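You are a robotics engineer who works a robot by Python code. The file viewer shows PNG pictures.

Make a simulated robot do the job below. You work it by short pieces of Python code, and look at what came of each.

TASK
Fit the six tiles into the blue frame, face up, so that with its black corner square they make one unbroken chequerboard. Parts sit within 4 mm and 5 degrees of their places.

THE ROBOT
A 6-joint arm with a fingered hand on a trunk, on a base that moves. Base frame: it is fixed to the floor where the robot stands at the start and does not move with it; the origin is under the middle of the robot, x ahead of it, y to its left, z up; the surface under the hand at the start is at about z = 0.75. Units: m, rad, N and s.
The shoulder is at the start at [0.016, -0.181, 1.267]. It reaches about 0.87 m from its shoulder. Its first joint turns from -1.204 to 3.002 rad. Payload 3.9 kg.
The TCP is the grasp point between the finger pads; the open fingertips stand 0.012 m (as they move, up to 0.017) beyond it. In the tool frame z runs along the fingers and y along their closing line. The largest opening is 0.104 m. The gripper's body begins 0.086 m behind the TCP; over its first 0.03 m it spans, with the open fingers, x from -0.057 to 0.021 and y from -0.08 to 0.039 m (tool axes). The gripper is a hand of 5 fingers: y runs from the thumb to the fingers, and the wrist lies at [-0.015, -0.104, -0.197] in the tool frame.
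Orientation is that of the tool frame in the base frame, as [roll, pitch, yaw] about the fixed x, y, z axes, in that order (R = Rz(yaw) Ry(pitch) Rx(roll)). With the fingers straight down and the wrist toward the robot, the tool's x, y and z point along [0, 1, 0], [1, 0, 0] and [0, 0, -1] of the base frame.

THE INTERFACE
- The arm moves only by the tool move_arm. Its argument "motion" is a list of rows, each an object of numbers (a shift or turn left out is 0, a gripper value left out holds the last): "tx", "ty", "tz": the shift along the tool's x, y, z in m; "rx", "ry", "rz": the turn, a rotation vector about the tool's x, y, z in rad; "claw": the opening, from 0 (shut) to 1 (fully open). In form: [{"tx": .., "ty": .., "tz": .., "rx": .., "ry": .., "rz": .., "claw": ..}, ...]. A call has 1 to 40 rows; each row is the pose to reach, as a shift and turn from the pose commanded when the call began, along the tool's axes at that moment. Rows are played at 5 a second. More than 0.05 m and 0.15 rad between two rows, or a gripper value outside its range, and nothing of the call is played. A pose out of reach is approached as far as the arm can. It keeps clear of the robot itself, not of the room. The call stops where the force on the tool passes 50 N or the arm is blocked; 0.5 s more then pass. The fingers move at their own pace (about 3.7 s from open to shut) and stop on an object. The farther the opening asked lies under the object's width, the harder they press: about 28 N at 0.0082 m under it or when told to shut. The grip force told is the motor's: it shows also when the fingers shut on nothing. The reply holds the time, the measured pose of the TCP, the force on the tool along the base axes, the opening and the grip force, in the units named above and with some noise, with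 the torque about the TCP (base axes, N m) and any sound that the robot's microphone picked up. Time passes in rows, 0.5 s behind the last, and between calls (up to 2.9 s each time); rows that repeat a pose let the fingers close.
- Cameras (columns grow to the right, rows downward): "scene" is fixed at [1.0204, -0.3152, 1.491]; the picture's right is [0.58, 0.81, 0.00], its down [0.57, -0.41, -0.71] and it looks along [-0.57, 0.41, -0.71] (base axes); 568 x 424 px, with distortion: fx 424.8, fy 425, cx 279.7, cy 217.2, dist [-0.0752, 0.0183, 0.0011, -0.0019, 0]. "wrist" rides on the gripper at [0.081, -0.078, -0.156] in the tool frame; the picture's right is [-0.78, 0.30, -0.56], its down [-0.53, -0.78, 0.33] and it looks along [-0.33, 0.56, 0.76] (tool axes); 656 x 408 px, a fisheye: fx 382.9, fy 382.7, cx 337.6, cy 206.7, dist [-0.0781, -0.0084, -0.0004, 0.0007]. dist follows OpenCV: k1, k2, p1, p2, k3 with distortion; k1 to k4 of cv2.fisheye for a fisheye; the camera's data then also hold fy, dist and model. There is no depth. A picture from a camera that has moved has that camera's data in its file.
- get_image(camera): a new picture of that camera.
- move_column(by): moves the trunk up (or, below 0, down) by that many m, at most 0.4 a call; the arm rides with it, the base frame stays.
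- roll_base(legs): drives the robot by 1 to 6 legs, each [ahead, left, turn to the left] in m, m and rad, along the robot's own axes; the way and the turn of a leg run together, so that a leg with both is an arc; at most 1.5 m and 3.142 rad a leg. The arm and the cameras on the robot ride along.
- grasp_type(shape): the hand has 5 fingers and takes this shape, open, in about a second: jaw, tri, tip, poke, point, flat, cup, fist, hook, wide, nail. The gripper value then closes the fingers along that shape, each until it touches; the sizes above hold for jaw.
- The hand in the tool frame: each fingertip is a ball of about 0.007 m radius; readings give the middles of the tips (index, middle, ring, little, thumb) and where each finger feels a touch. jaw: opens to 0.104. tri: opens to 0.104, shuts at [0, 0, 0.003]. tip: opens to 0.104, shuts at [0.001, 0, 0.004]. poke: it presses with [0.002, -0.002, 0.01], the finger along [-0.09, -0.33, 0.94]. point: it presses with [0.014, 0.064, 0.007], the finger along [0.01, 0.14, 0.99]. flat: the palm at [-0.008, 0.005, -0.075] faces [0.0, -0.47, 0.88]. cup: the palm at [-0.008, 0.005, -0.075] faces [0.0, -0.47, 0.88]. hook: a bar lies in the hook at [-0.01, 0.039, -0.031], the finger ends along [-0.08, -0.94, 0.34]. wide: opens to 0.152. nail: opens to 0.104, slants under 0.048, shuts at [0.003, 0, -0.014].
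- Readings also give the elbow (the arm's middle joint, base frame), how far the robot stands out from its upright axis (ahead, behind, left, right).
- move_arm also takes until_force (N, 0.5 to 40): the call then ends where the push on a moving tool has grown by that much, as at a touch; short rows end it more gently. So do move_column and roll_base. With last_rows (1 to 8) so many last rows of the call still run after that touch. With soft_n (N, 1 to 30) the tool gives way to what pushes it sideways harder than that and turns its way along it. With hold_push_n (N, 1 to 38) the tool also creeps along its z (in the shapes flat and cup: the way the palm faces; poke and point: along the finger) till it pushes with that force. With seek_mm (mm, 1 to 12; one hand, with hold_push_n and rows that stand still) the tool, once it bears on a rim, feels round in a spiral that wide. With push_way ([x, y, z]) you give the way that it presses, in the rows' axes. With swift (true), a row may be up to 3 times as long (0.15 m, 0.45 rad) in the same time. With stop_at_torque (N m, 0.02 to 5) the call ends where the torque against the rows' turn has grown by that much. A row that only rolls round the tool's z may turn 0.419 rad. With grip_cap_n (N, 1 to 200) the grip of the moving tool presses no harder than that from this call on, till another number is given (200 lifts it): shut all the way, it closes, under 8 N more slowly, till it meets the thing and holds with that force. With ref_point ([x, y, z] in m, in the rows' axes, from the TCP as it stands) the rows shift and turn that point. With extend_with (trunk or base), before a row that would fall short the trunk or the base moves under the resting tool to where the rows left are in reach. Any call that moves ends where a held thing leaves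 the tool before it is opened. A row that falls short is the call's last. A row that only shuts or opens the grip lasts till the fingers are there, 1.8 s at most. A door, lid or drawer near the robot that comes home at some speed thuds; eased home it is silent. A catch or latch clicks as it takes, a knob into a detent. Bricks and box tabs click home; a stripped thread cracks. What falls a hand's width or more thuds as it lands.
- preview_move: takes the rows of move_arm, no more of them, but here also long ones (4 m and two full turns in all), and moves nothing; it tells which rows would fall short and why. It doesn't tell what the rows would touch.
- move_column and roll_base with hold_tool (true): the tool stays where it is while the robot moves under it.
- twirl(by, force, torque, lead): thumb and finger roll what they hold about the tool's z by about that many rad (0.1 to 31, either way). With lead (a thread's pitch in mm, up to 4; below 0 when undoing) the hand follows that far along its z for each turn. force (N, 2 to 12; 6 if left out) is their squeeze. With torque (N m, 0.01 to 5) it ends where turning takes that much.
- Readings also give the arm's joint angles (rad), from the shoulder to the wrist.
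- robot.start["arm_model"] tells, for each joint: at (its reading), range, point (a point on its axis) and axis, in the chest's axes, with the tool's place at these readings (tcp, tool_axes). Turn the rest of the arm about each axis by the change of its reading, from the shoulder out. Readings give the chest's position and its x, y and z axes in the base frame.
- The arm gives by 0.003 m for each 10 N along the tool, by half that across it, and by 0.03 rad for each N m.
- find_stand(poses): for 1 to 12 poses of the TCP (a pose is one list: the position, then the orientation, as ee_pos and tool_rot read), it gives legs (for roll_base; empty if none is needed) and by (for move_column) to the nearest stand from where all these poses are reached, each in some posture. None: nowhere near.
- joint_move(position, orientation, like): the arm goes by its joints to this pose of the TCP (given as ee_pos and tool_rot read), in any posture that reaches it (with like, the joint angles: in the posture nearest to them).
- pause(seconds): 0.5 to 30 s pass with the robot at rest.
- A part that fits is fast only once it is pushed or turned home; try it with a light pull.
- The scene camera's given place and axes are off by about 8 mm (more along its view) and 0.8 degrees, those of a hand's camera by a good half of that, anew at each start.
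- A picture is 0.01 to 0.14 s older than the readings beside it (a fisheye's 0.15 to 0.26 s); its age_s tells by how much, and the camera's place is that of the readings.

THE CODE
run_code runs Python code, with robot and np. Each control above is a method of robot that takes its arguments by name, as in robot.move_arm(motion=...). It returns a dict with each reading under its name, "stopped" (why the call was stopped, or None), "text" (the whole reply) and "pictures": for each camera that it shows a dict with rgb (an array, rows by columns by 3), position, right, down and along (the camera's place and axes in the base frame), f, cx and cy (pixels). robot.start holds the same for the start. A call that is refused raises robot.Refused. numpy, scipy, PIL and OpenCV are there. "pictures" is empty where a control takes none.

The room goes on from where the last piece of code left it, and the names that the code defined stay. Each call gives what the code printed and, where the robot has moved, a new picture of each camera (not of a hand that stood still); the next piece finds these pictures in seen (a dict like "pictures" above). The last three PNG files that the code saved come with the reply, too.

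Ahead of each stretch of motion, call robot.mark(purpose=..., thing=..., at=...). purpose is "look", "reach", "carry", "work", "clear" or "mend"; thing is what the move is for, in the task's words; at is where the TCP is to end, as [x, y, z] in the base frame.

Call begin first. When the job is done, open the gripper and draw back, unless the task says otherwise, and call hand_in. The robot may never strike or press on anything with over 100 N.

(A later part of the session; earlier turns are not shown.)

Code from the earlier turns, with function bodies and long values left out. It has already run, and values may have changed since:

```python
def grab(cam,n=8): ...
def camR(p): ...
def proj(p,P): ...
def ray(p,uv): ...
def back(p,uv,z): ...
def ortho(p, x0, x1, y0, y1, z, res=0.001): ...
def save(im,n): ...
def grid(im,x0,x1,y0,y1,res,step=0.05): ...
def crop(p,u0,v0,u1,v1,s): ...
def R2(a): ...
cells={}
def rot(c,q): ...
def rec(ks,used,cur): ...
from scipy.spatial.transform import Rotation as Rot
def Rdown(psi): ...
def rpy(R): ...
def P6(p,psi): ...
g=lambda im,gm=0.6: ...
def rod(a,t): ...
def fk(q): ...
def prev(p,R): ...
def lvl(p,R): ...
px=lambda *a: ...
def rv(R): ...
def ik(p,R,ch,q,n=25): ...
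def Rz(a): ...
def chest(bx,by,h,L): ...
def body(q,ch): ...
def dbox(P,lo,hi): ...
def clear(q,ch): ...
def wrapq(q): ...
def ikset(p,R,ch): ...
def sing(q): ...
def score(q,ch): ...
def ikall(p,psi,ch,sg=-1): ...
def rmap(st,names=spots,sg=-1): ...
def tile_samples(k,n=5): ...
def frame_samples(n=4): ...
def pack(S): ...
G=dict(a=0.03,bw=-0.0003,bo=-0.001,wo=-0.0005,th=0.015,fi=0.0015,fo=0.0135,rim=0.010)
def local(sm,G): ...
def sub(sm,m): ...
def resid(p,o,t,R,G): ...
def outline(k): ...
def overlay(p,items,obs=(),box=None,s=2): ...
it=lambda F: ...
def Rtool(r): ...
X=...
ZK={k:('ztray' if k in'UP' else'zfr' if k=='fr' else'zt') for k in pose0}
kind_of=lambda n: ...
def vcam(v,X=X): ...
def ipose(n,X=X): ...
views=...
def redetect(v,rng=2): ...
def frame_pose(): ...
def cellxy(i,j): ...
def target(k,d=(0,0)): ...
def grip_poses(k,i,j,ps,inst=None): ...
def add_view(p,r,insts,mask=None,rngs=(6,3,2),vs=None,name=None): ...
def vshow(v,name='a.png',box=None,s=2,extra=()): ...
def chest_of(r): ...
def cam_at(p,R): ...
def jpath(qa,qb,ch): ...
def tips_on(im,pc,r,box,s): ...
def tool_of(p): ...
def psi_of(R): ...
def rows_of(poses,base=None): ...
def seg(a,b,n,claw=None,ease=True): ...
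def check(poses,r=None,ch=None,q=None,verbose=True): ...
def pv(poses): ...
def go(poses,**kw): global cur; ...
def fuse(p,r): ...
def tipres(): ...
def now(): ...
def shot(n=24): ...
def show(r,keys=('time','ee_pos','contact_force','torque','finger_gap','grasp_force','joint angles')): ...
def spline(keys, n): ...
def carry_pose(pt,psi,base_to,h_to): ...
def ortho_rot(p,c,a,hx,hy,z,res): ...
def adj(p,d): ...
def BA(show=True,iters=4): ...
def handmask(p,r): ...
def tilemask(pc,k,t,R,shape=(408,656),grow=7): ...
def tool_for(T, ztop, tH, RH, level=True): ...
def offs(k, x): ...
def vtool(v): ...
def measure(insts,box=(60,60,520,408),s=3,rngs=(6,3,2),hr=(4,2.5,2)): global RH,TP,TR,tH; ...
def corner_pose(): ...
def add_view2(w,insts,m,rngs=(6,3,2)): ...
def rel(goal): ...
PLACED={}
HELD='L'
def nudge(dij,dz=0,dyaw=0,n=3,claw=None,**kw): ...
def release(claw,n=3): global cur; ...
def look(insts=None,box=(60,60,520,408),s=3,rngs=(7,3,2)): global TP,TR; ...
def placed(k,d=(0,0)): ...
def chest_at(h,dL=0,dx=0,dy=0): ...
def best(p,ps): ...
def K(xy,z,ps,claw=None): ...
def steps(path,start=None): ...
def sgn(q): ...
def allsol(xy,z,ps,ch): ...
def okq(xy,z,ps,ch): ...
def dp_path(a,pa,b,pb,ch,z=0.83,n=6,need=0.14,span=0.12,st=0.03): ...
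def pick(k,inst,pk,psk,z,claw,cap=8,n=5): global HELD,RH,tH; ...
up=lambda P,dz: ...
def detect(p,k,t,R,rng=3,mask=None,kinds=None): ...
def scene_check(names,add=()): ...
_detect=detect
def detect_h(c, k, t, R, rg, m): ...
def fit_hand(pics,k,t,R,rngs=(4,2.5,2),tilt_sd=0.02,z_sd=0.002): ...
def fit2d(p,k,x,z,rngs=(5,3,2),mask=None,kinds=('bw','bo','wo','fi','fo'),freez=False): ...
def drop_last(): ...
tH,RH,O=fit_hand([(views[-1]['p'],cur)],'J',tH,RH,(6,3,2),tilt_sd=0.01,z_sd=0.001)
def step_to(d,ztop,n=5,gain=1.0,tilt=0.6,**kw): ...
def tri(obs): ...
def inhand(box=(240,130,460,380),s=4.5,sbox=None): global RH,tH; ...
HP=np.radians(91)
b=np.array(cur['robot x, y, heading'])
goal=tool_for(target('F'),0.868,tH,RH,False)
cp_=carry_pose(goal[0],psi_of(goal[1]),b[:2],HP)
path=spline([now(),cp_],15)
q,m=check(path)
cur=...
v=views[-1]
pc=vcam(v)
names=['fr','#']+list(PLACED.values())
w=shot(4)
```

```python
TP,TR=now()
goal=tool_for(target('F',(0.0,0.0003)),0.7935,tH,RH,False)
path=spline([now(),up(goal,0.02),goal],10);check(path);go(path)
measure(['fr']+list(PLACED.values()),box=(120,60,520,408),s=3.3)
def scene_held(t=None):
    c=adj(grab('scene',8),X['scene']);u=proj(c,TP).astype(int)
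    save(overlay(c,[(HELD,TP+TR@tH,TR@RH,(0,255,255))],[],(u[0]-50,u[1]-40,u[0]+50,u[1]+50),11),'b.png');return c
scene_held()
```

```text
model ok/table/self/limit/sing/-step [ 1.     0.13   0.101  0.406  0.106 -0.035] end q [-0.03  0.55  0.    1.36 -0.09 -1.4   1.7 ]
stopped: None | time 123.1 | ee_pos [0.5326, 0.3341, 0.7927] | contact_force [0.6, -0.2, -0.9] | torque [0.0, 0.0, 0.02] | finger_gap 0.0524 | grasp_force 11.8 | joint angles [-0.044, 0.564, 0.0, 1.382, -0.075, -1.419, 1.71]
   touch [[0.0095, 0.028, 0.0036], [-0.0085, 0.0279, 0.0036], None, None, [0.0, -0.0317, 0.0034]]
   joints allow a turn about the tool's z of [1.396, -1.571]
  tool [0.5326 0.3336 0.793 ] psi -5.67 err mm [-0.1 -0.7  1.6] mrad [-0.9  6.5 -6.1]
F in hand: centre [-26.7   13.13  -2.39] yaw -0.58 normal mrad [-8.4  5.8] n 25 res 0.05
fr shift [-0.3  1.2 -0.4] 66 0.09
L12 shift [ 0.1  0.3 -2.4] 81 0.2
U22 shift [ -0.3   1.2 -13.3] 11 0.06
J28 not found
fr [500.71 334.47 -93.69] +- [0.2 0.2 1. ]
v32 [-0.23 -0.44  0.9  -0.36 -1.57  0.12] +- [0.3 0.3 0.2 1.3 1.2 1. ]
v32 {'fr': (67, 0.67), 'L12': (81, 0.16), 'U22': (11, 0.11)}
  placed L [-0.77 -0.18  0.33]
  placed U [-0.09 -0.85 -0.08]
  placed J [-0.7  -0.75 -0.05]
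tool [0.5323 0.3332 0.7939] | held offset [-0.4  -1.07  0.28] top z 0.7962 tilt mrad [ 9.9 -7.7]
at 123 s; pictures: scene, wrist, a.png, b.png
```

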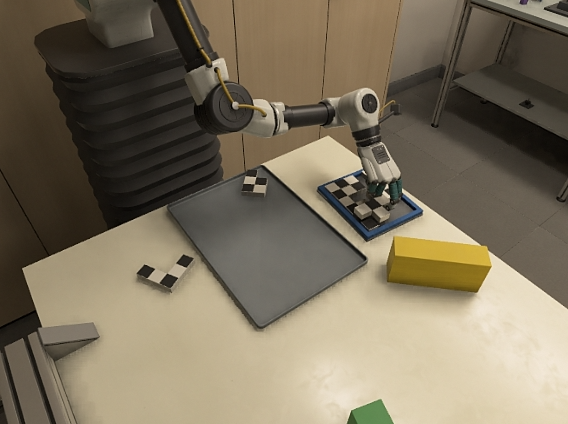

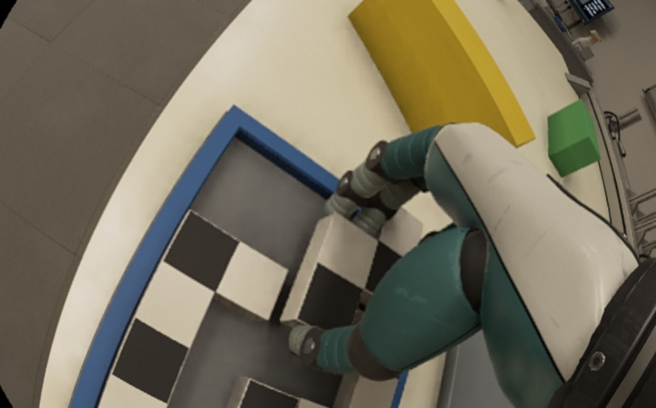

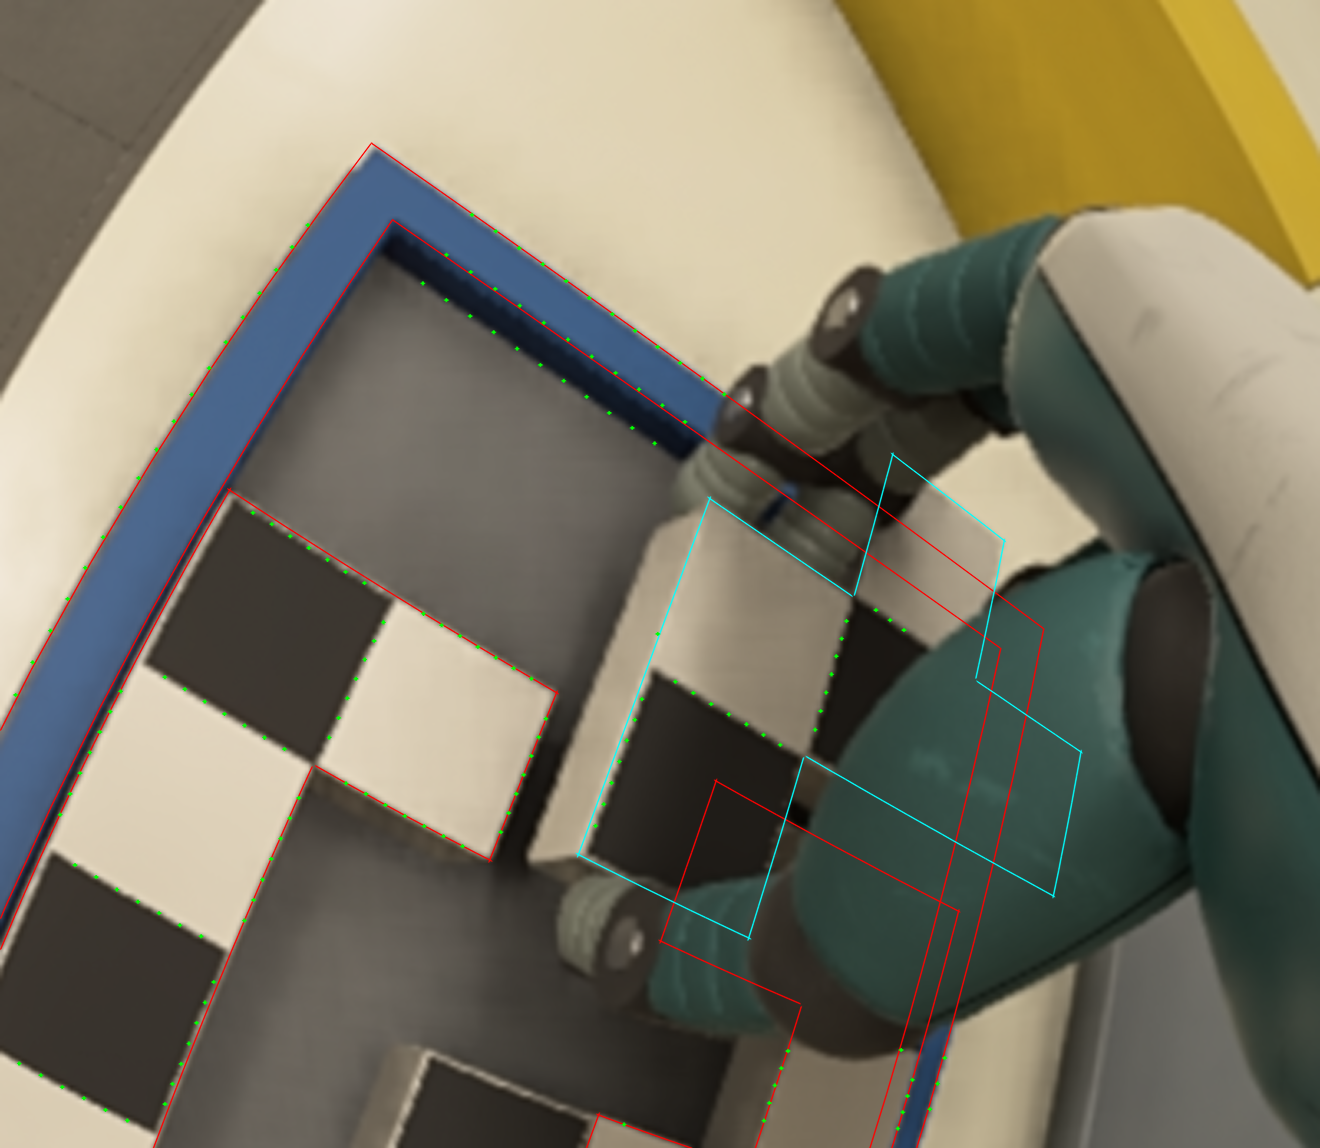

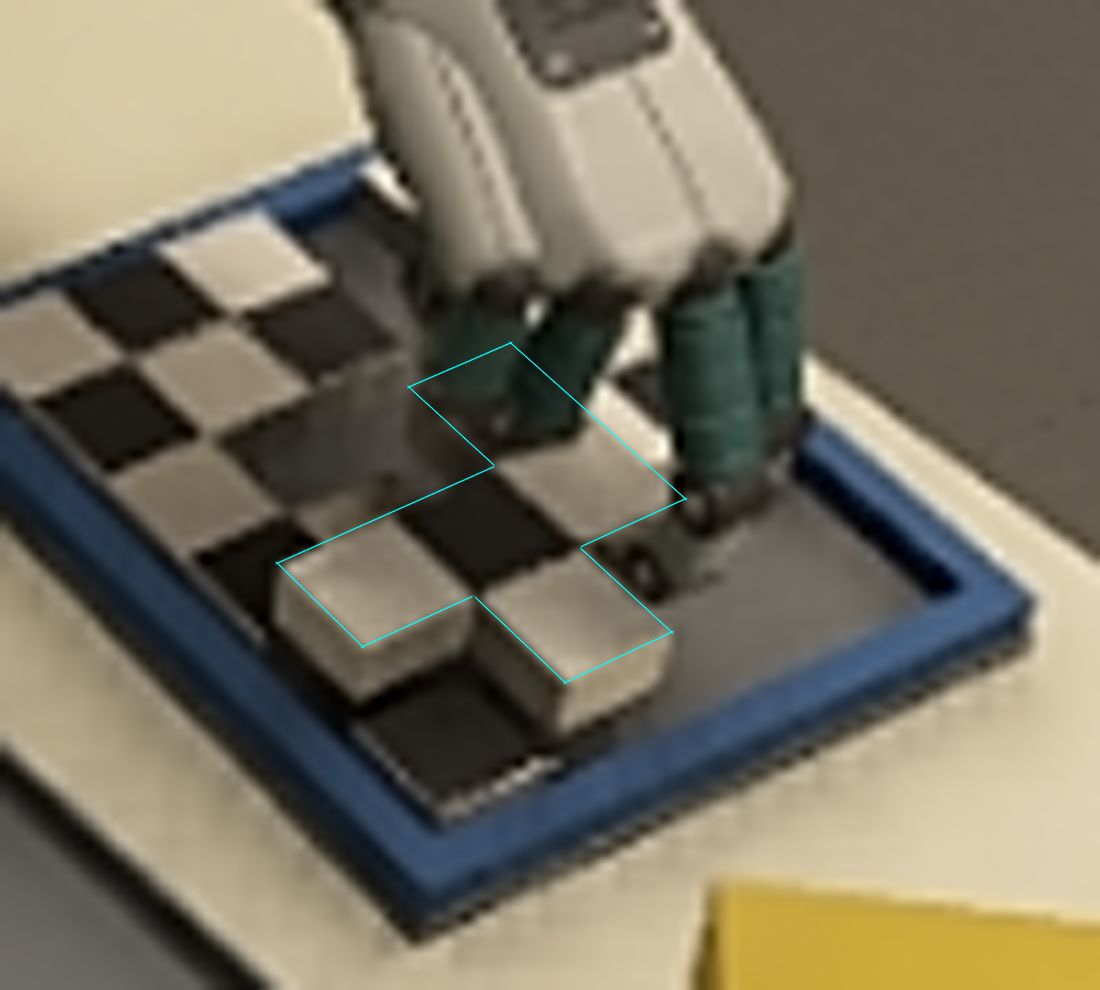

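```python
def new_epoch(names,first,tag):
    for n in names:
        o=n+'_'+tag;X[o]=X[n].copy();ZK[o]=ZK[n]
        for v in views[:first]:
            if n in v['obs']: v['obs'][o]=v['obs'].pop(n)
new_epoch(['fr','#',PLACED['L']],11,'a');new_epoch(['fr','#',PLACED['L']],18,'b');new_epoch(['fr','#',PLACED['L']],23,'c')
sv=views[29];print(sv['cam']);pc=vcam(sv);mf=tilemask(pc,'#',*corner_pose(),(424,568),3)
for n in PLACED.values(): mf|=tilemask(pc,n[0],*ipose(n),(424,568),3)
sv['obs']['fr']=detect(pc,'fr',*ipose('fr'),2,mf);sv['obs']['#']=detect(pc,'#',*ipose('#'),2)
BA(False);redetect(views[-1]);BA([n for n in X if n.startswith(('fr','L12','U22','J28','#'))]+['wrist','fi','fo','wo','zin','zfr','v32'])
for k,n in PLACED.items():print('  placed',k,offs(k,X[n]))
for v in views[22:]:
    pc=vcam(v);print(v.get('id'),{n:(len(o['uv']),round(float(np.median(np.abs(resid(pc,o,*ipose(n),G)))),2)) for n,o in v['obs'].items() if len(o['uv'])})
```

```text
scene
fr [500.39 334.96 -93.75] +- [0.3 0.3 1.3]
L12 [ 520.31  392.93 3052.97] +- [0.3 0.3 1.8]
# [569.36 268.23 -93.75] +- [0.5 0.5 1.6]
U22 [ 479.81  275.3  3046.47] +- [0.2 0.2 2. ]
J28 [ 425.07  340.89 4617.84] +- [0.3 0.3 2.4]
fr_a [500.72 334.35 -93.99] +- [0.3 0.3 1.3]
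#_a [ 569.65  267.86 -100.26] +- [ 0.4  0.5 40.1]
L12_a [ 520.46  392.94 3053.71] +- [1000. 1000. 1000.]
fr_b [500.65 334.41 -93.84] +- [0.3 0.3 1.3]
#_b [569.72 267.74 -93.69] +- [1000. 1000. 1000.]
L12_b [ 520.32  393.41 3055.79] +- [0.3 0.3 2. ]
fr_c [500.49 334.29 -93.74] +- [0.3 0.3 1.3]
#_c [569.72 267.74 -93.69] +- [1000. 1000. 1000.]
L12_c [ 520.43  393.27 3055.92] +- [0.3 0.3 3. ]
wrist [-0.43  3.64  7.16 -0.9   7.51 -5.79 -0.26  0.66 -0.41] +- [0.3 0.3 0.5 1.5 1.6 0.8 1.1 0.5 0.6]
fi [0.81] +- [0.1]
fo [12.26] +- [0.1]
wo [-0.37] +- [0.]
zin [772.15] +- [0.4]
zfr [766.19] +- [0.4]
v32 [-0.41 -0.41  0.81  0.18 -0.95  0.28] +- [0.3 0.4 0.2 1.3 1.3 1. ]
v32 {'fr': (67, 0.12), 'L12': (81, 0.13), 'U22': (11, 0.08)}
  placed L [-0.58 -0.66  0.29]
  placed U [ 0.13 -1.27 -0.08]
  placed J [-0.5  -1.15 -0.05]
v22 {'U22': (54, 0.25), 'J': (69, 0.16), 'fr_c': (37, 0.17), 'L12_c': (38, 0.11)}
v23 {'J': (62, 0.1)}
v24 {'fr': (55, 0.15), 'L12': (25, 0.09), 'U22': (23, 0.09)}
v25 {'fr': (40, 0.12), 'L12': (28, 0.12), 'U22': (25, 0.08)}
v26 {'fr': (40, 0.12), 'L12': (28, 0.06), 'U22': (27, 0.07)}
v27 {'fr': (35, 0.13), 'L12': (25, 0.08), 'U22': (26, 0.08)}
v28 {'fr': (37, 0.11), 'L12': (23, 0.1), 'U22': (40, 0.09), 'J28': (55, 0.1)}
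None {'L12': (86, 0.09), 'U22': (90, 0.11), 'J28': (61, 0.07), 'fr': (87, 0.12), '#': (14, 0.06)}
v30 {'F': (45, 0.12)}
v31 {'F': (37, 0.23)}
v32 {'fr': (67, 0.12), 'L12': (81, 0.13), 'U22': (11, 0.08)}
at 123 s; pictures: none, as the robot has not moved
```

```python
TP,TR=vtool(views[-1]);tH,RH,O=fit_hand([(views[-1]['p'],cur)],'F',tH,RH,tilt_sd=0.01,z_sd=0.001)
step_to((0.1,-0.35),0.7897,5,until_force=3)
measure(['fr']+list(PLACED.values()),box=(120,60,520,408),s=3.3);c=scene_held()
```

```text
F in hand: centre [-26.61  13.04  -2.55] yaw -0.58 normal mrad [-10.    6.5] n 25 res 0.05
step mm [ 0.7  1.  -6.8] mrad [-5.9 -6.6 -5.1]
stopped: None | time 124.5 | ee_pos [0.5332, 0.3355, 0.7856] | contact_force [-0.1, 0.4, 0.3] | torque [0.0, 0.04, 0.0] | finger_gap 0.0524 | grasp_force 12.2 | joint angles [-0.024, 0.546, 0.0, 1.339, -0.101, -1.395, 1.705]
   touch [[0.0087, 0.0279, 0.0044], [-0.0094, 0.028, 0.0044], None, None, [-0.0002, -0.0328, 0.0027]]
   joints allow a turn about the tool's z of [1.222, -1.571]
  tool [0.5328 0.3355 0.7853] psi -5.63 err mm [-0.5  0.9 -0.8] mrad [ 1.8 -0.   5.9]
F in hand: centre [-26.26  12.82  -3.03] yaw -0.68 normal mrad [-7.5 11.9] n 31 res 0.11
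fr shift [-0.9  1.2  0.2] 57 0.15
L12 shift [-0.7  1.1  0.4] 71 0.17
U22 shift [-0.9  1.4 -7.3] 9 0.15
J28 not found
fr [500.36 335.15 -93.51] +- [0.2 0.2 1.2]
v33 [ 0.55 -0.92  0.19  0.29 -0.92 -0.22] +- [0.3 0.3 0.2 1.3 1.2 1. ]
v33 {'fr': (54, 0.2), 'L12': (71, 0.15), 'U22': (9, 0.2)}
  placed L [-0.56 -0.71  0.3 ]
  placed U [ 0.12 -1.34 -0.09]
  placed J [-0.5  -1.21 -0.05]
tool [0.5333 0.3346 0.7855] | held offset [0.52 0.23 0.4 ] top z 0.7887 tilt mrad [10.1 -3.9]
at 125 s; pictures: scene, wrist, a.png, b.png
```

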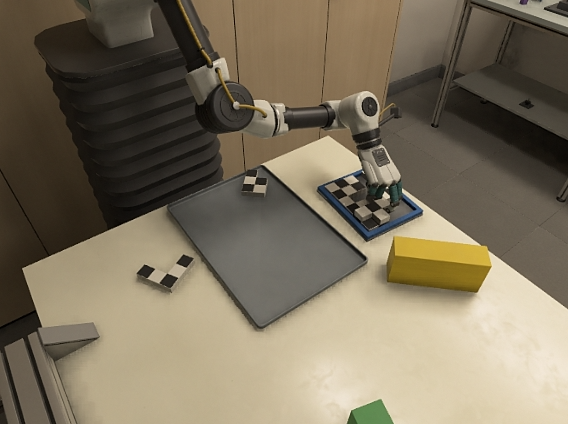

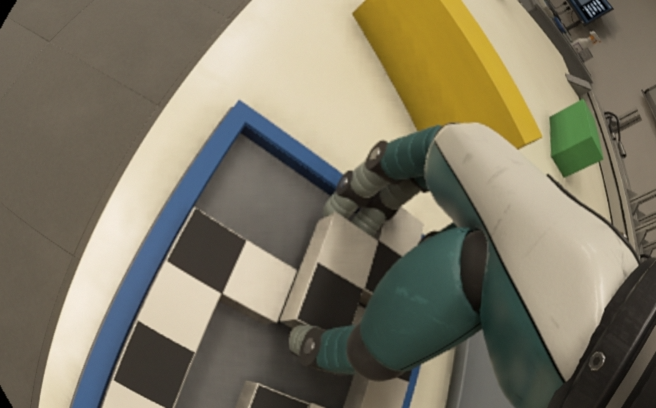

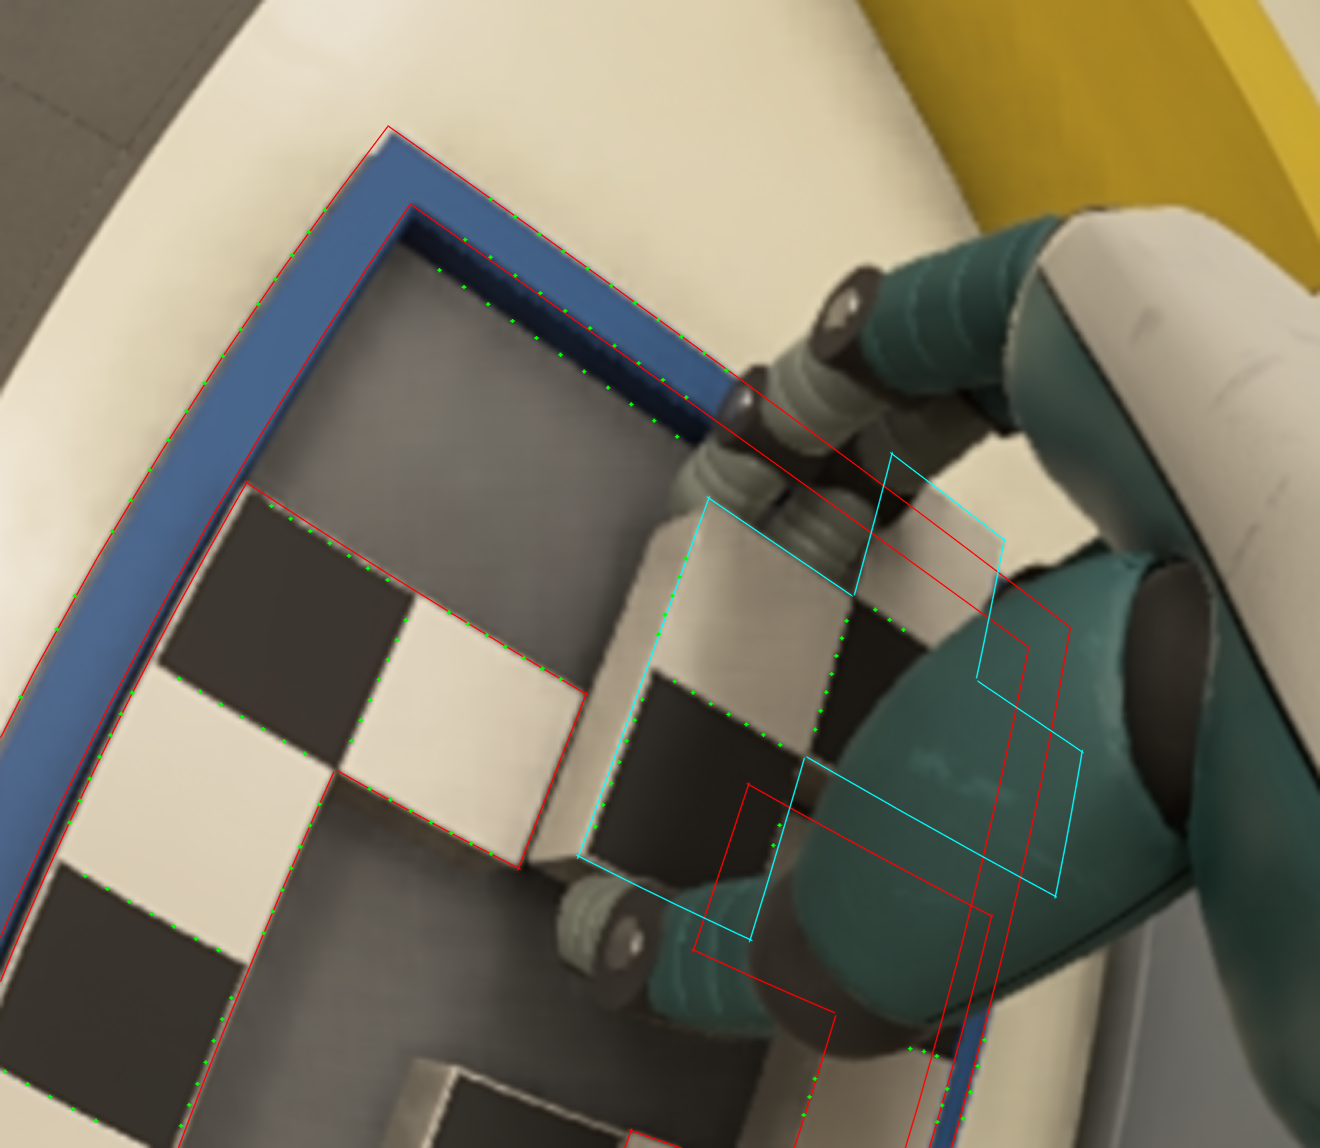

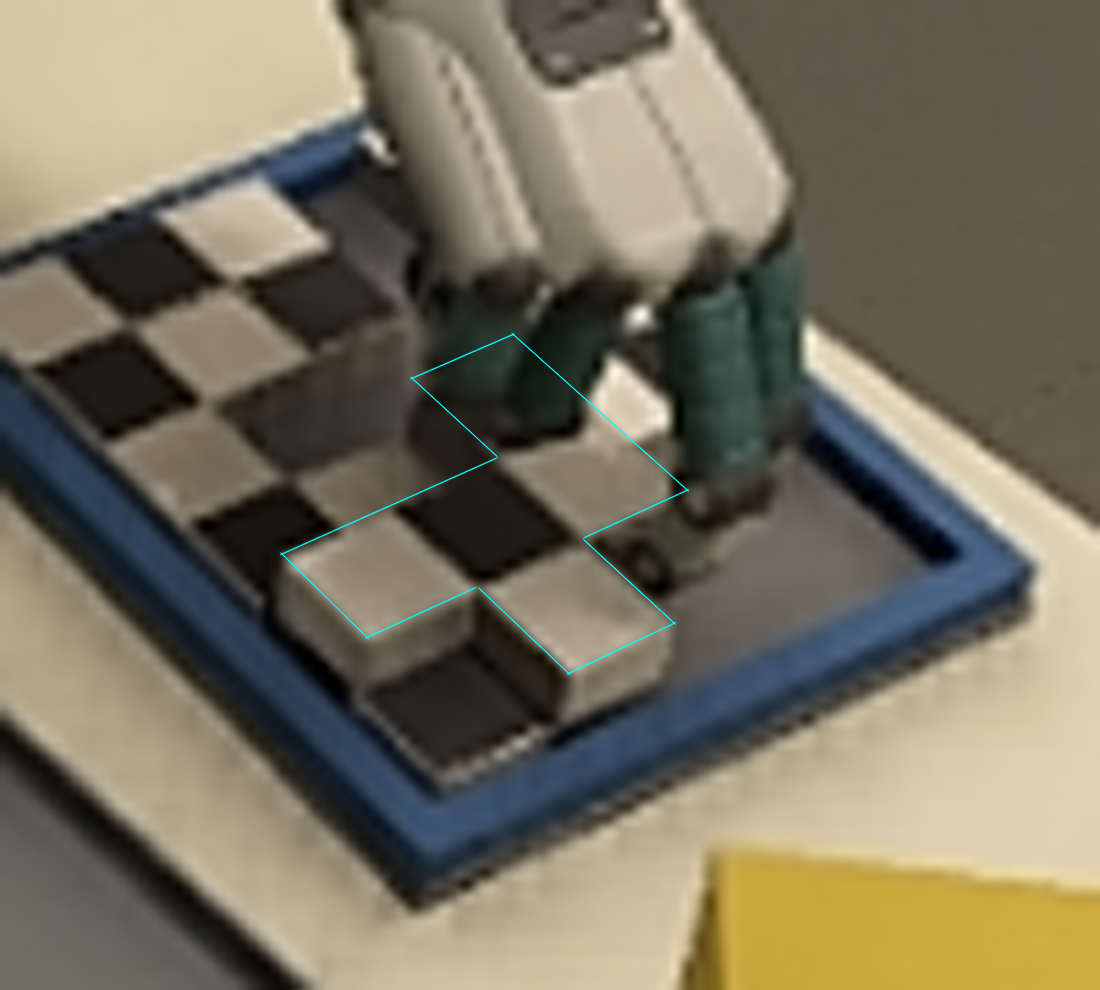

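```python
def detect(p,k,t,R,rng=3,mask=None,kinds=None):
    o=_detect(p,k,t,R,rng,mask,kinds)
    if k=='fr' and len(o['uv']):
        P=local(o,G)@R.T+t;V=p['position']-P;V/=np.linalg.norm(V,axis=1)[:,None];face=(V*(np.c_[o['N'],np.zeros(len(P))]@R.T)).sum(1)
        o=sub(o,~((o['kind']=='fo')&(face<0)&(face>-0.2)))
    return o
for v in views:
    for n in list(v['obs']):
        if '_' in n: v['obs'][n.split('_')[0]]=v['obs'].pop(n)
for n in [n for n in X if '_' in n]: X.pop(n)
for v in views[-2:]: redetect(v)
BA(False)
for v in views[-2:]: redetect(v,3)
BA(['fr','#','fi','fo','wo','zin','v32','v33'])
def report():
    global TP,TR
    TP,TR=vtool(views[-1]);t=TP+TR@tH;R=TR@RH;c=np.r_[np.mean(list(cells[HELD]),0)*G['a'],0]
    for k,n in PLACED.items():print('  placed',k,offs(k,X[n]))
    print('held offset',offs(HELD,np.r_[t[:2],np.arctan2(R[1,0],R[0,0])]),'top z %.4f'%(t+R@c)[2],'tilt mrad',(R[:2,2]*1000).round(1))
tH,RH,O=fit_hand([(views[-1]['p'],cur),(views[-2]['p'],cur)],'F',tH,RH,tilt_sd=0.01,z_sd=0.001);report()
print(R2(X['fr'][2]).T@(X['#'][:2]-cellxy(5,0))*1000)
t=TP+TR@tH;R=TR@RH;x,o,e=fit2d(c,'F',np.r_[t[:2],np.arctan2(R[1,0],R[0,0])],0.7885,(2,1.5));print('scene',offs('F',x),len(o['uv']),e)
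```

```text
fr [500.34 334.27 -93.57] +- [0.2 0.2 1. ]
# [569.33 267.82 -93.57] +- [0.3 0.4 1.4]
fi [0.68] +- [0.1]
fo [12.2] +- [0.1]
wo [-0.36] +- [0.]
zin [772.02] +- [0.4]
v32 [-0.32  0.19  1.   -0.42  0.29  1.89] +- [0.3 0.3 0.2 1.3 1.2 1. ]
v33 [ 0.72 -0.49  0.42 -0.14  0.4   1.22] +- [0.3 0.3 0.2 1.2 1.2 1. ]
v33 {'fr': (50, 0.22), 'L12': (71, 0.12), 'U22': (9, 0.18)}
F in hand: centre [-26.    12.59  -3.36] yaw -0.67 normal mrad [-11.   14.2] n 56 res 0.09
  placed L [-0.62  0.47  0.44]
  placed U [ 0.18 -0.38 -0.02]
  placed J [-0.42 -0.29 -0.03]
held offset [0.39 1.84 0.47] top z 0.7892 tilt mrad [13.4 -7.2]
[-0.18447777  0.34632073]
scene [1.75 0.65 0.41] 85 0.09894194100250561
at 125 s; pictures: none, as the robot has not moved
```

```python
def joint_held(z_anchor=None,z_sd=0.0008,box=(120,60,520,408),s=3.3,smask=None):
    global tH,RH,TP,TR
    v=views[-1];TP,TR=vtool(v);k=HELD;c0=np.r_[np.mean(list(cells[k]),0)*G['a'],0]
    cw=vcam(v);cs=adj(grab('scene',8),X['scene']);hm=handmask(v['p'],cur)
    R0=TR@RH;cen=TP+TR@(tH+RH@c0);x=np.zeros(6)
    def pose(x):
        Rn=Rot.from_rotvec(x[3:]).as_matrix()@R0;return cen+x[:3]-Rn@c0,Rn
    sd=np.array([0.003,0.003,0.002,0.015,0.015,0.05])
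    for rg in(2.5,2,1.5):
        ow=detect_h(cw,k,*pose(x),rg+0.5,hm);os_=detect(cs,k,*pose(x),rg-0.4,smask,('bw','bo','wo'))
        F=lambda x:np.r_[resid(cw,ow,*pose(x),G),resid(cs,os_,*pose(x),G)*1.5]
        for itn in range(6):
            r0=F(x);J=np.array([F(x+e*1e-6)-r0 for e in np.eye(6)]).T/1e-6;w=1/(1+(r0/(1.5 if itn<2 else 0.4))**2)/0.4**2
            Hh=J.T@(J*w[:,None])+np.diag(1/sd**2);x=x-np.linalg.solve(Hh,J.T@(w*r0)+x/sd**2)
    t,R=pose(x);tH,RH=TR.T@(t-TP),TR.T@R;n=len(ow['uv'])
    print('joint: n',n,len(os_['uv']),'res',np.median(np.abs(r0[:n])).round(2),np.median(np.abs(r0[n:])/1.5).round(2),'sd',(np.sqrt(np.diag(np.linalg.inv(Hh)))*1000).round(1),'in hand',((tH+RH@c0)*1000).round(1))
    report();u=proj(cs,TP).astype(int)
    save(overlay(cs,[(k,t,R,(0,255,255))],[os_],(u[0]-50,u[1]-40,u[0]+50,u[1]+45),9),'b.png')
    save(overlay(cw,[(kind_of(n),*ipose(n)) for n in v['obs']]+[(k,t,R,(0,255,255))],list(v['obs'].values())+[ow],box,s),'a.png')
joint_held()
```

```text
joint: n 31 84 res 0.08 0.09 sd [0.1 0.1 0.1 4.2 4.4 2.2] in hand [-26.8  13.3  -2.1]
  placed L [-0.62  0.47  0.44]
  placed U [ 0.18 -0.38 -0.02]
  placed J [-0.42 -0.29 -0.03]
held offset [1.14 1.01 0.46] top z 0.7880 tilt mrad [ 1.9 -4.9]
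at 125 s; pictures: b.png, a.png
```

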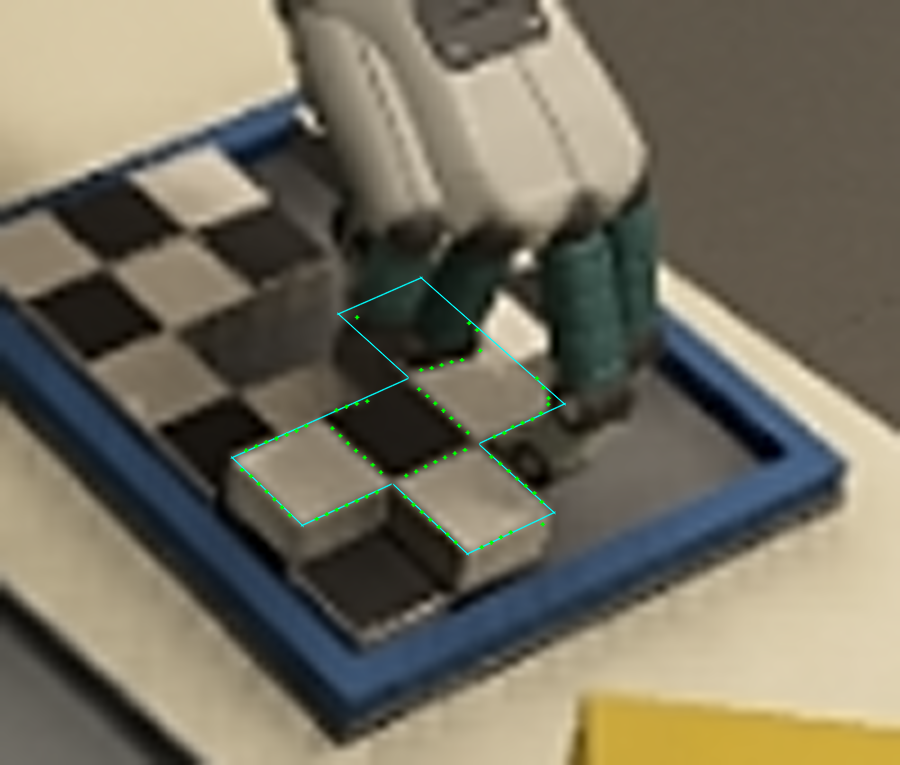

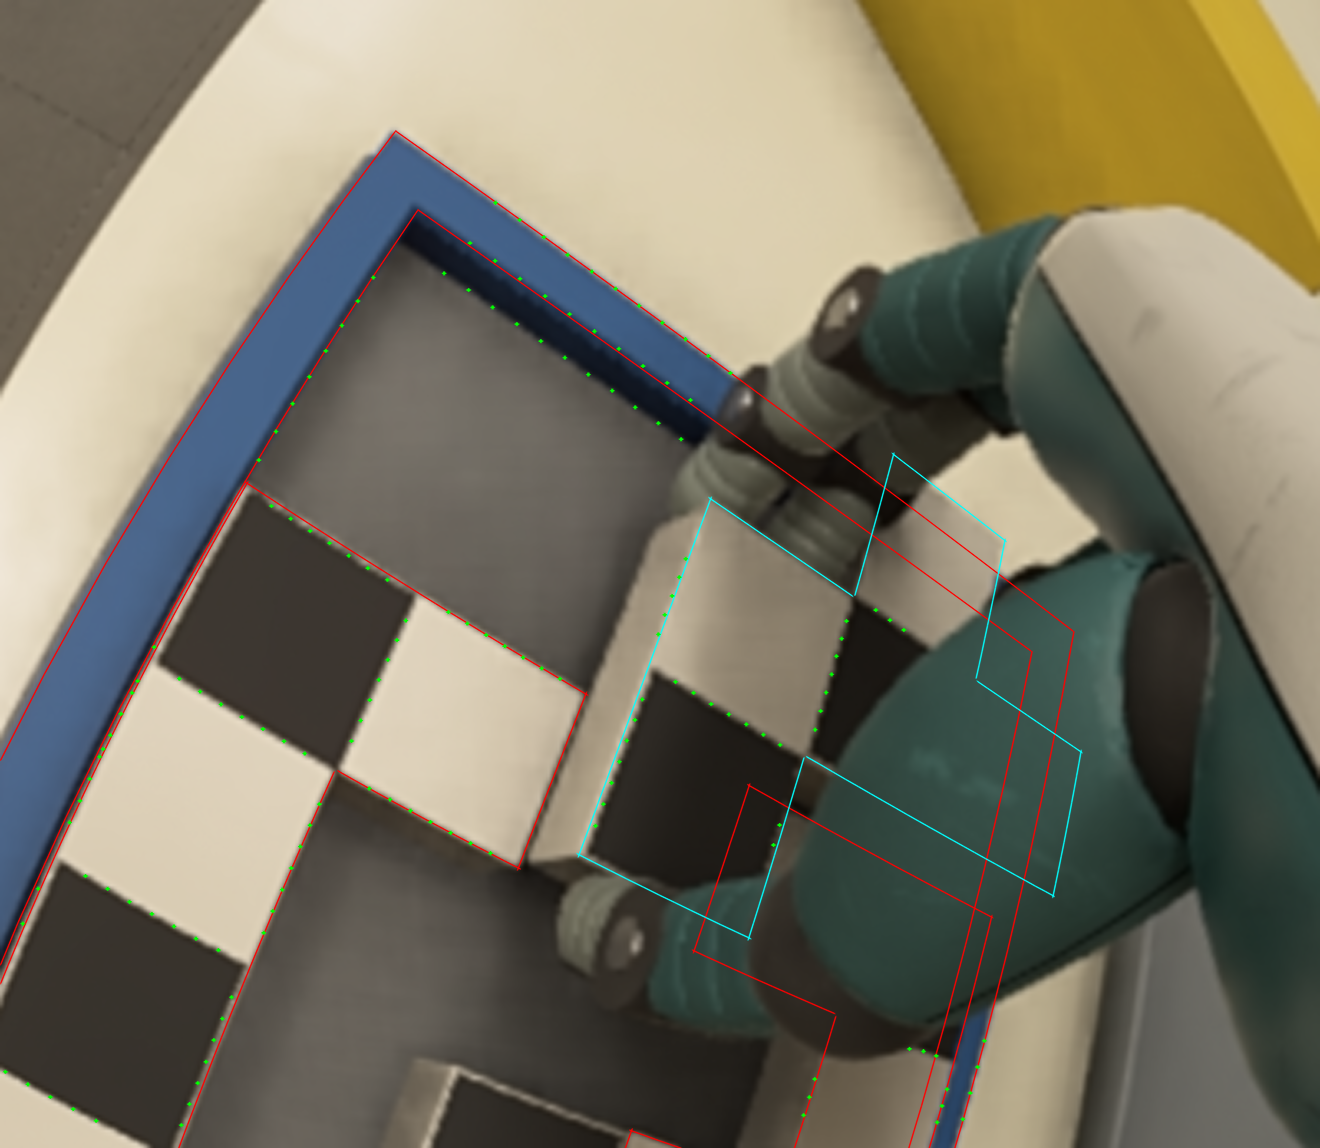

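```python
def align_then_down(d,dz,n1=2,n2=3,gain=1.0,**kw):
    c0=np.r_[np.mean(list(cells[HELD]),0)*G['a'],0];zt=(TP+TR@(tH+RH@c0))[2]
    g1=tool_for(target(HELD,np.array(d)/1000),zt,tH,RH,True)
    w=Rot.from_matrix(g1[1]@TR.T).as_rotvec()*[0.3,0.3,1];R=Rot.from_rotvec(w).as_matrix()@TR
    c=tH+RH@(c0-[0,0,G['th']]);goal=rel((g1[0]+g1[1]@c-R@c,R));p0=now();goal=(p0[0]+(goal[0]-p0[0])*gain,goal[1])
    print('step mm',((goal[0]-p0[0])*1000).round(1),'mrad',(w*1000).round(1))
    return go(seg(p0,goal,n1)+(seg(goal,up(goal,-dz/1000),n2) if n2 else[]),**kw)
def meas2(**kw):
    global tH,RH
    w=shot();keep=tH,RH;t,R,O=fit_hand([(w,cur)],HELD,tH,RH,(5,3,2),tilt_sd=0.008,z_sd=0.0004);tH,RH=t,R
    m=handmask(w,cur)|tilemask(O[0][0],HELD,tH,RH,grow=5)
    import io,contextlib
    with contextlib.redirect_stdout(io.StringIO()) as f: add_view2(w,['fr']+list(PLACED.values()),m)
    print('\n'.join(l for l in f.getvalue().split('\n') if 'placed' not in l and l));joint_held(**kw)
align_then_down((0.0,0.2),2.5,gain=1.2,until_force=3);meas2()
```

```text
step mm [-1.2 -0.8 -0.1] mrad [-1.5 -0.5 -8.1]
stopped: None | time 126.2 | ee_pos [0.5323, 0.3351, 0.7841] | contact_force [1.5, 0.6, 0.8] | torque [-0.04, 0.0, 0.04] | finger_gap 0.0524 | grasp_force 11.5 | joint angles [-0.023, 0.536, 0.0, 1.335, -0.117, -1.401, 1.712]
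   touch [[0.0088, 0.0276, 0.0043], [-0.0087, 0.0278, 0.0037], None, None, [0.0004, -0.0321, 0.0036]]
   joints allow a turn about the tool's z of [1.222, -1.571]
  tool [0.532  0.3347 0.7841] psi -6.13 err mm [0.4 0.  1.4] mrad [-2.8 -6.8 -0.8]
F in hand: centre [-26.9   13.87  -2.53] yaw -1.10 normal mrad [20.5  3.8] n 32 res 0.11
fr shift [ 0.9  0.4 -2.2] 45 0.19
L12 shift [ 0.7  0.5 -2.6] 72 0.14
U22 not found
J28 not found
fr [500.38 334.27 -93.67] +- [0.2 0.2 1. ]
v34 [-0.41 -0.46 -0.39 -0.58  0.34  1.43] +- [0.3 0.3 0.2 1.3 1.2 1. ]
v34 {'fr': (44, 0.15), 'L12': (72, 0.15)}
joint: n 32 78 res 0.08 0.09 sd [0.1 0.1 0.1 4.2 4.5 2.2] in hand [-26.6  13.4  -3. ]
  placed L [-0.62  0.53  0.43]
  placed U [ 0.2  -0.35 -0.01]
  placed J [-0.4  -0.25 -0.03]
held offset [-0.89  0.2   0.27] top z 0.7871 tilt mrad [-1.9 20.3]
at 126 s; pictures: scene, wrist, b.png, a.png
```

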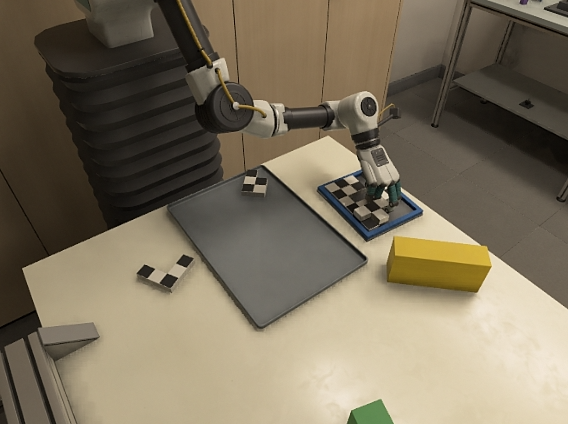

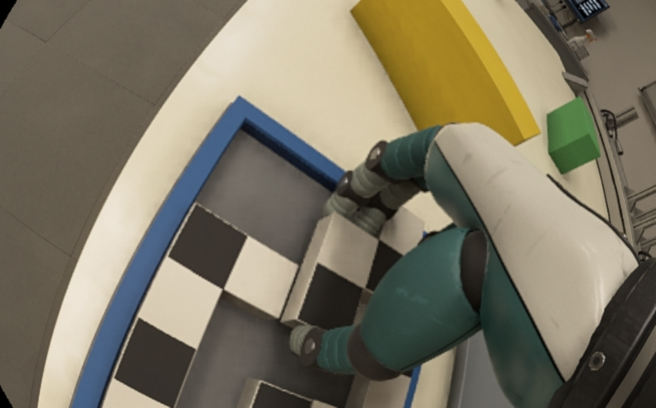

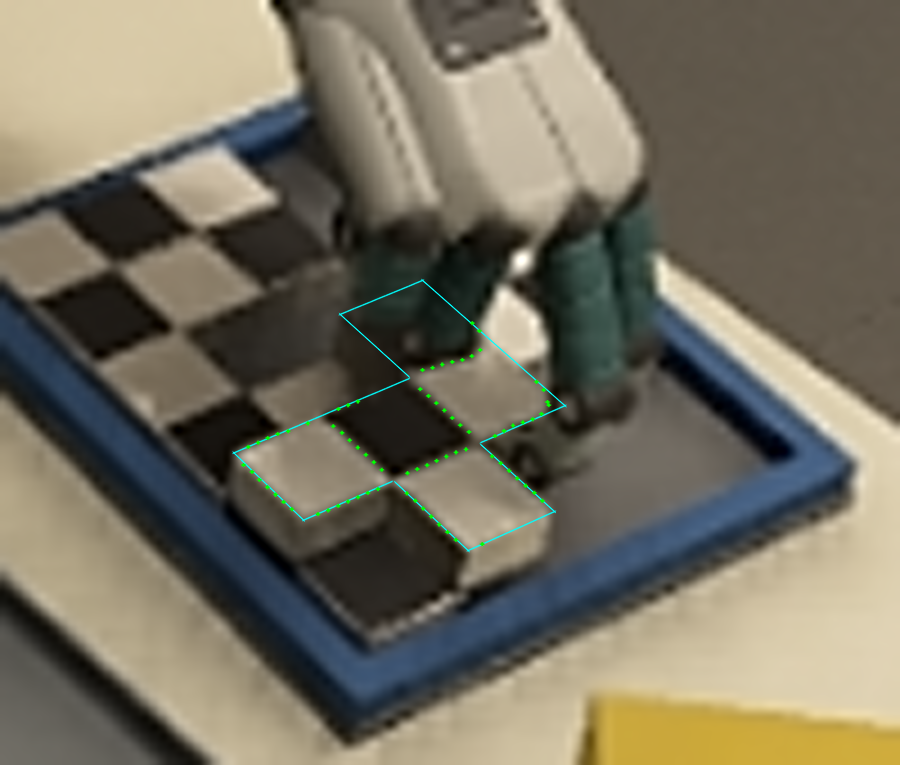

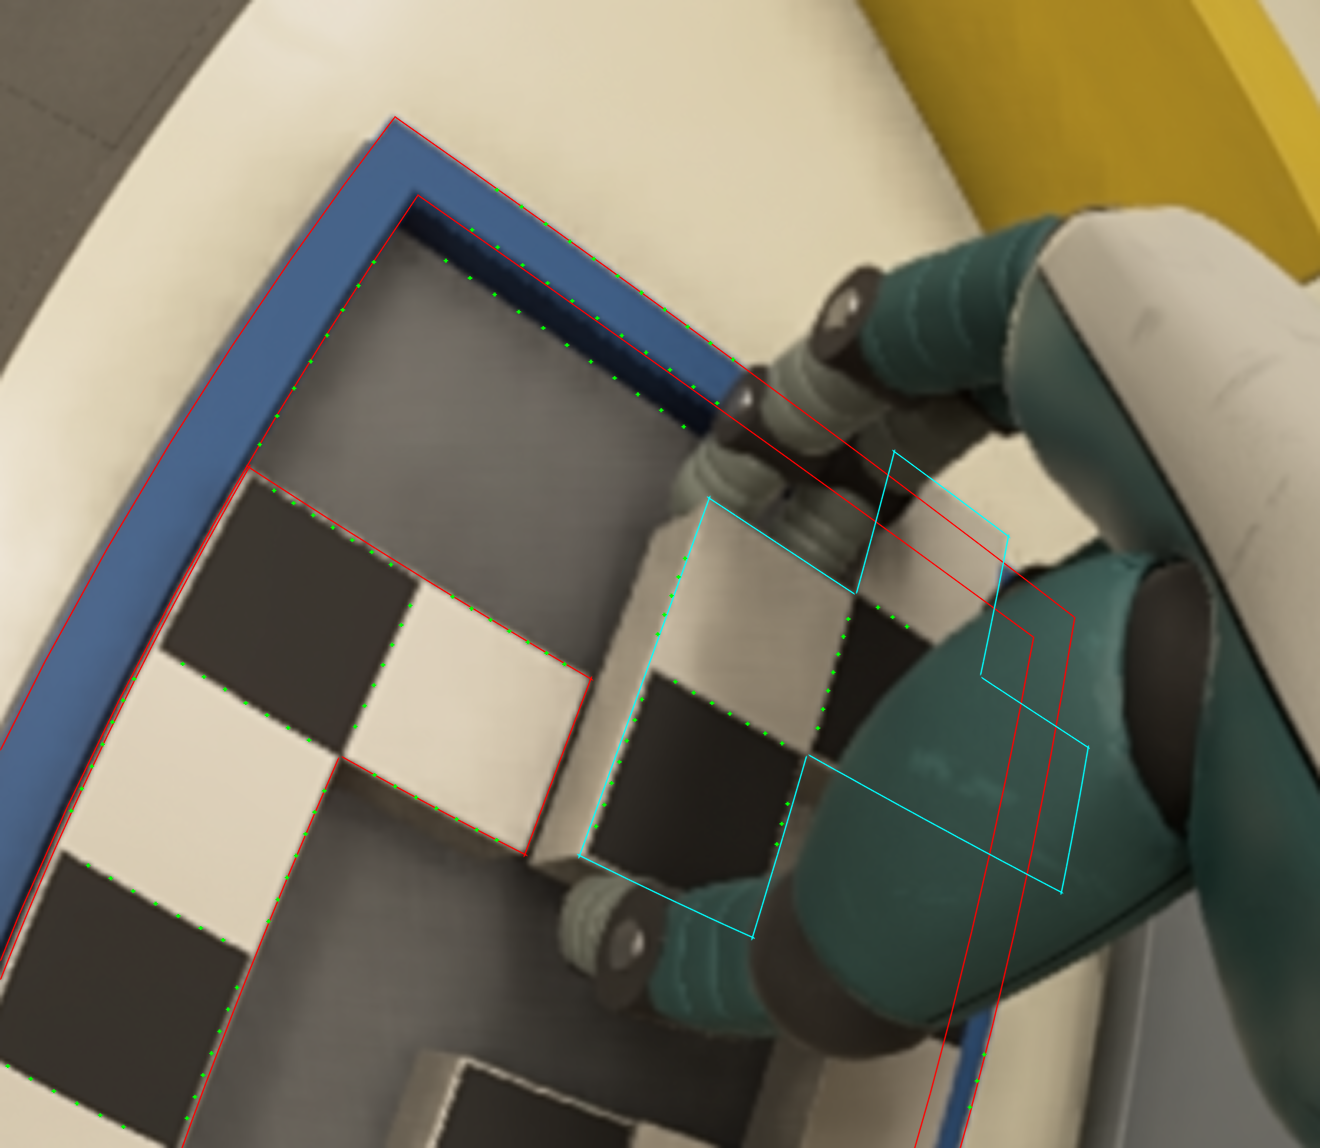

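```python
nudge((1.3,0.2),-0.3,-0.1,4,until_force=4);meas2()
```

```text
stopped: None | time 127.8 | ee_pos [0.5339, 0.3348, 0.783] | contact_force [-0.7, 0.5, -0.4] | torque [0.03, 0.04, -0.01] | finger_gap 0.0524 | grasp_force 12.1 | joint angles [-0.019, 0.539, 0.0, 1.326, -0.113, -1.396, 1.71]
   touch [[0.0088, 0.0282, 0.0042], [-0.0087, 0.0288, 0.0038], None, None, [0.0004, -0.032, 0.0023]]
   joints allow a turn about the tool's z of [1.222, -1.571]
  tool [0.5337 0.3349 0.7831] psi -6.19 err mm [ 0.3  0.1 -0.7] mrad [-1.6  1.4  0.8]
F in hand: centre [-26.44  13.13  -2.89] yaw -1.08 normal mrad [-4.  10.4] n 32 res 0.15
fr shift [ 1.9 -0.4  3.1] 44 0.24
L12 shift [ 1.2 -0.  -1.2] 70 0.25
U22 shift [  0.9  -0.4 -28.8] 9 0.09
J28 not found
fr [500.43 334.24 -93.83] +- [0.2 0.2 1. ]
v35 [-0.73 -0.1  -0.92 -0.42  0.35  1.6 ] +- [0.3 0.3 0.2 1.2 1.1 0.9]
v35 {'fr': (45, 0.1), 'L12': (70, 0.14), 'U22': (9, 0.28)}
joint: n 32 84 res 0.08 0.09 sd [0.1 0.1 0.1 4.1 4.3 2.2] in hand [-26.7  13.3  -2.4]
  placed L [-0.62  0.55  0.42]
  placed U [ 0.19 -0.31 -0.01]
  placed J [-0.39 -0.22 -0.03]
held offset [0.24 0.8  0.37] top z 0.7850 tilt mrad [-0.5 -0.7]
at 128 s; pictures: scene, wrist, b.png, a.png
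```

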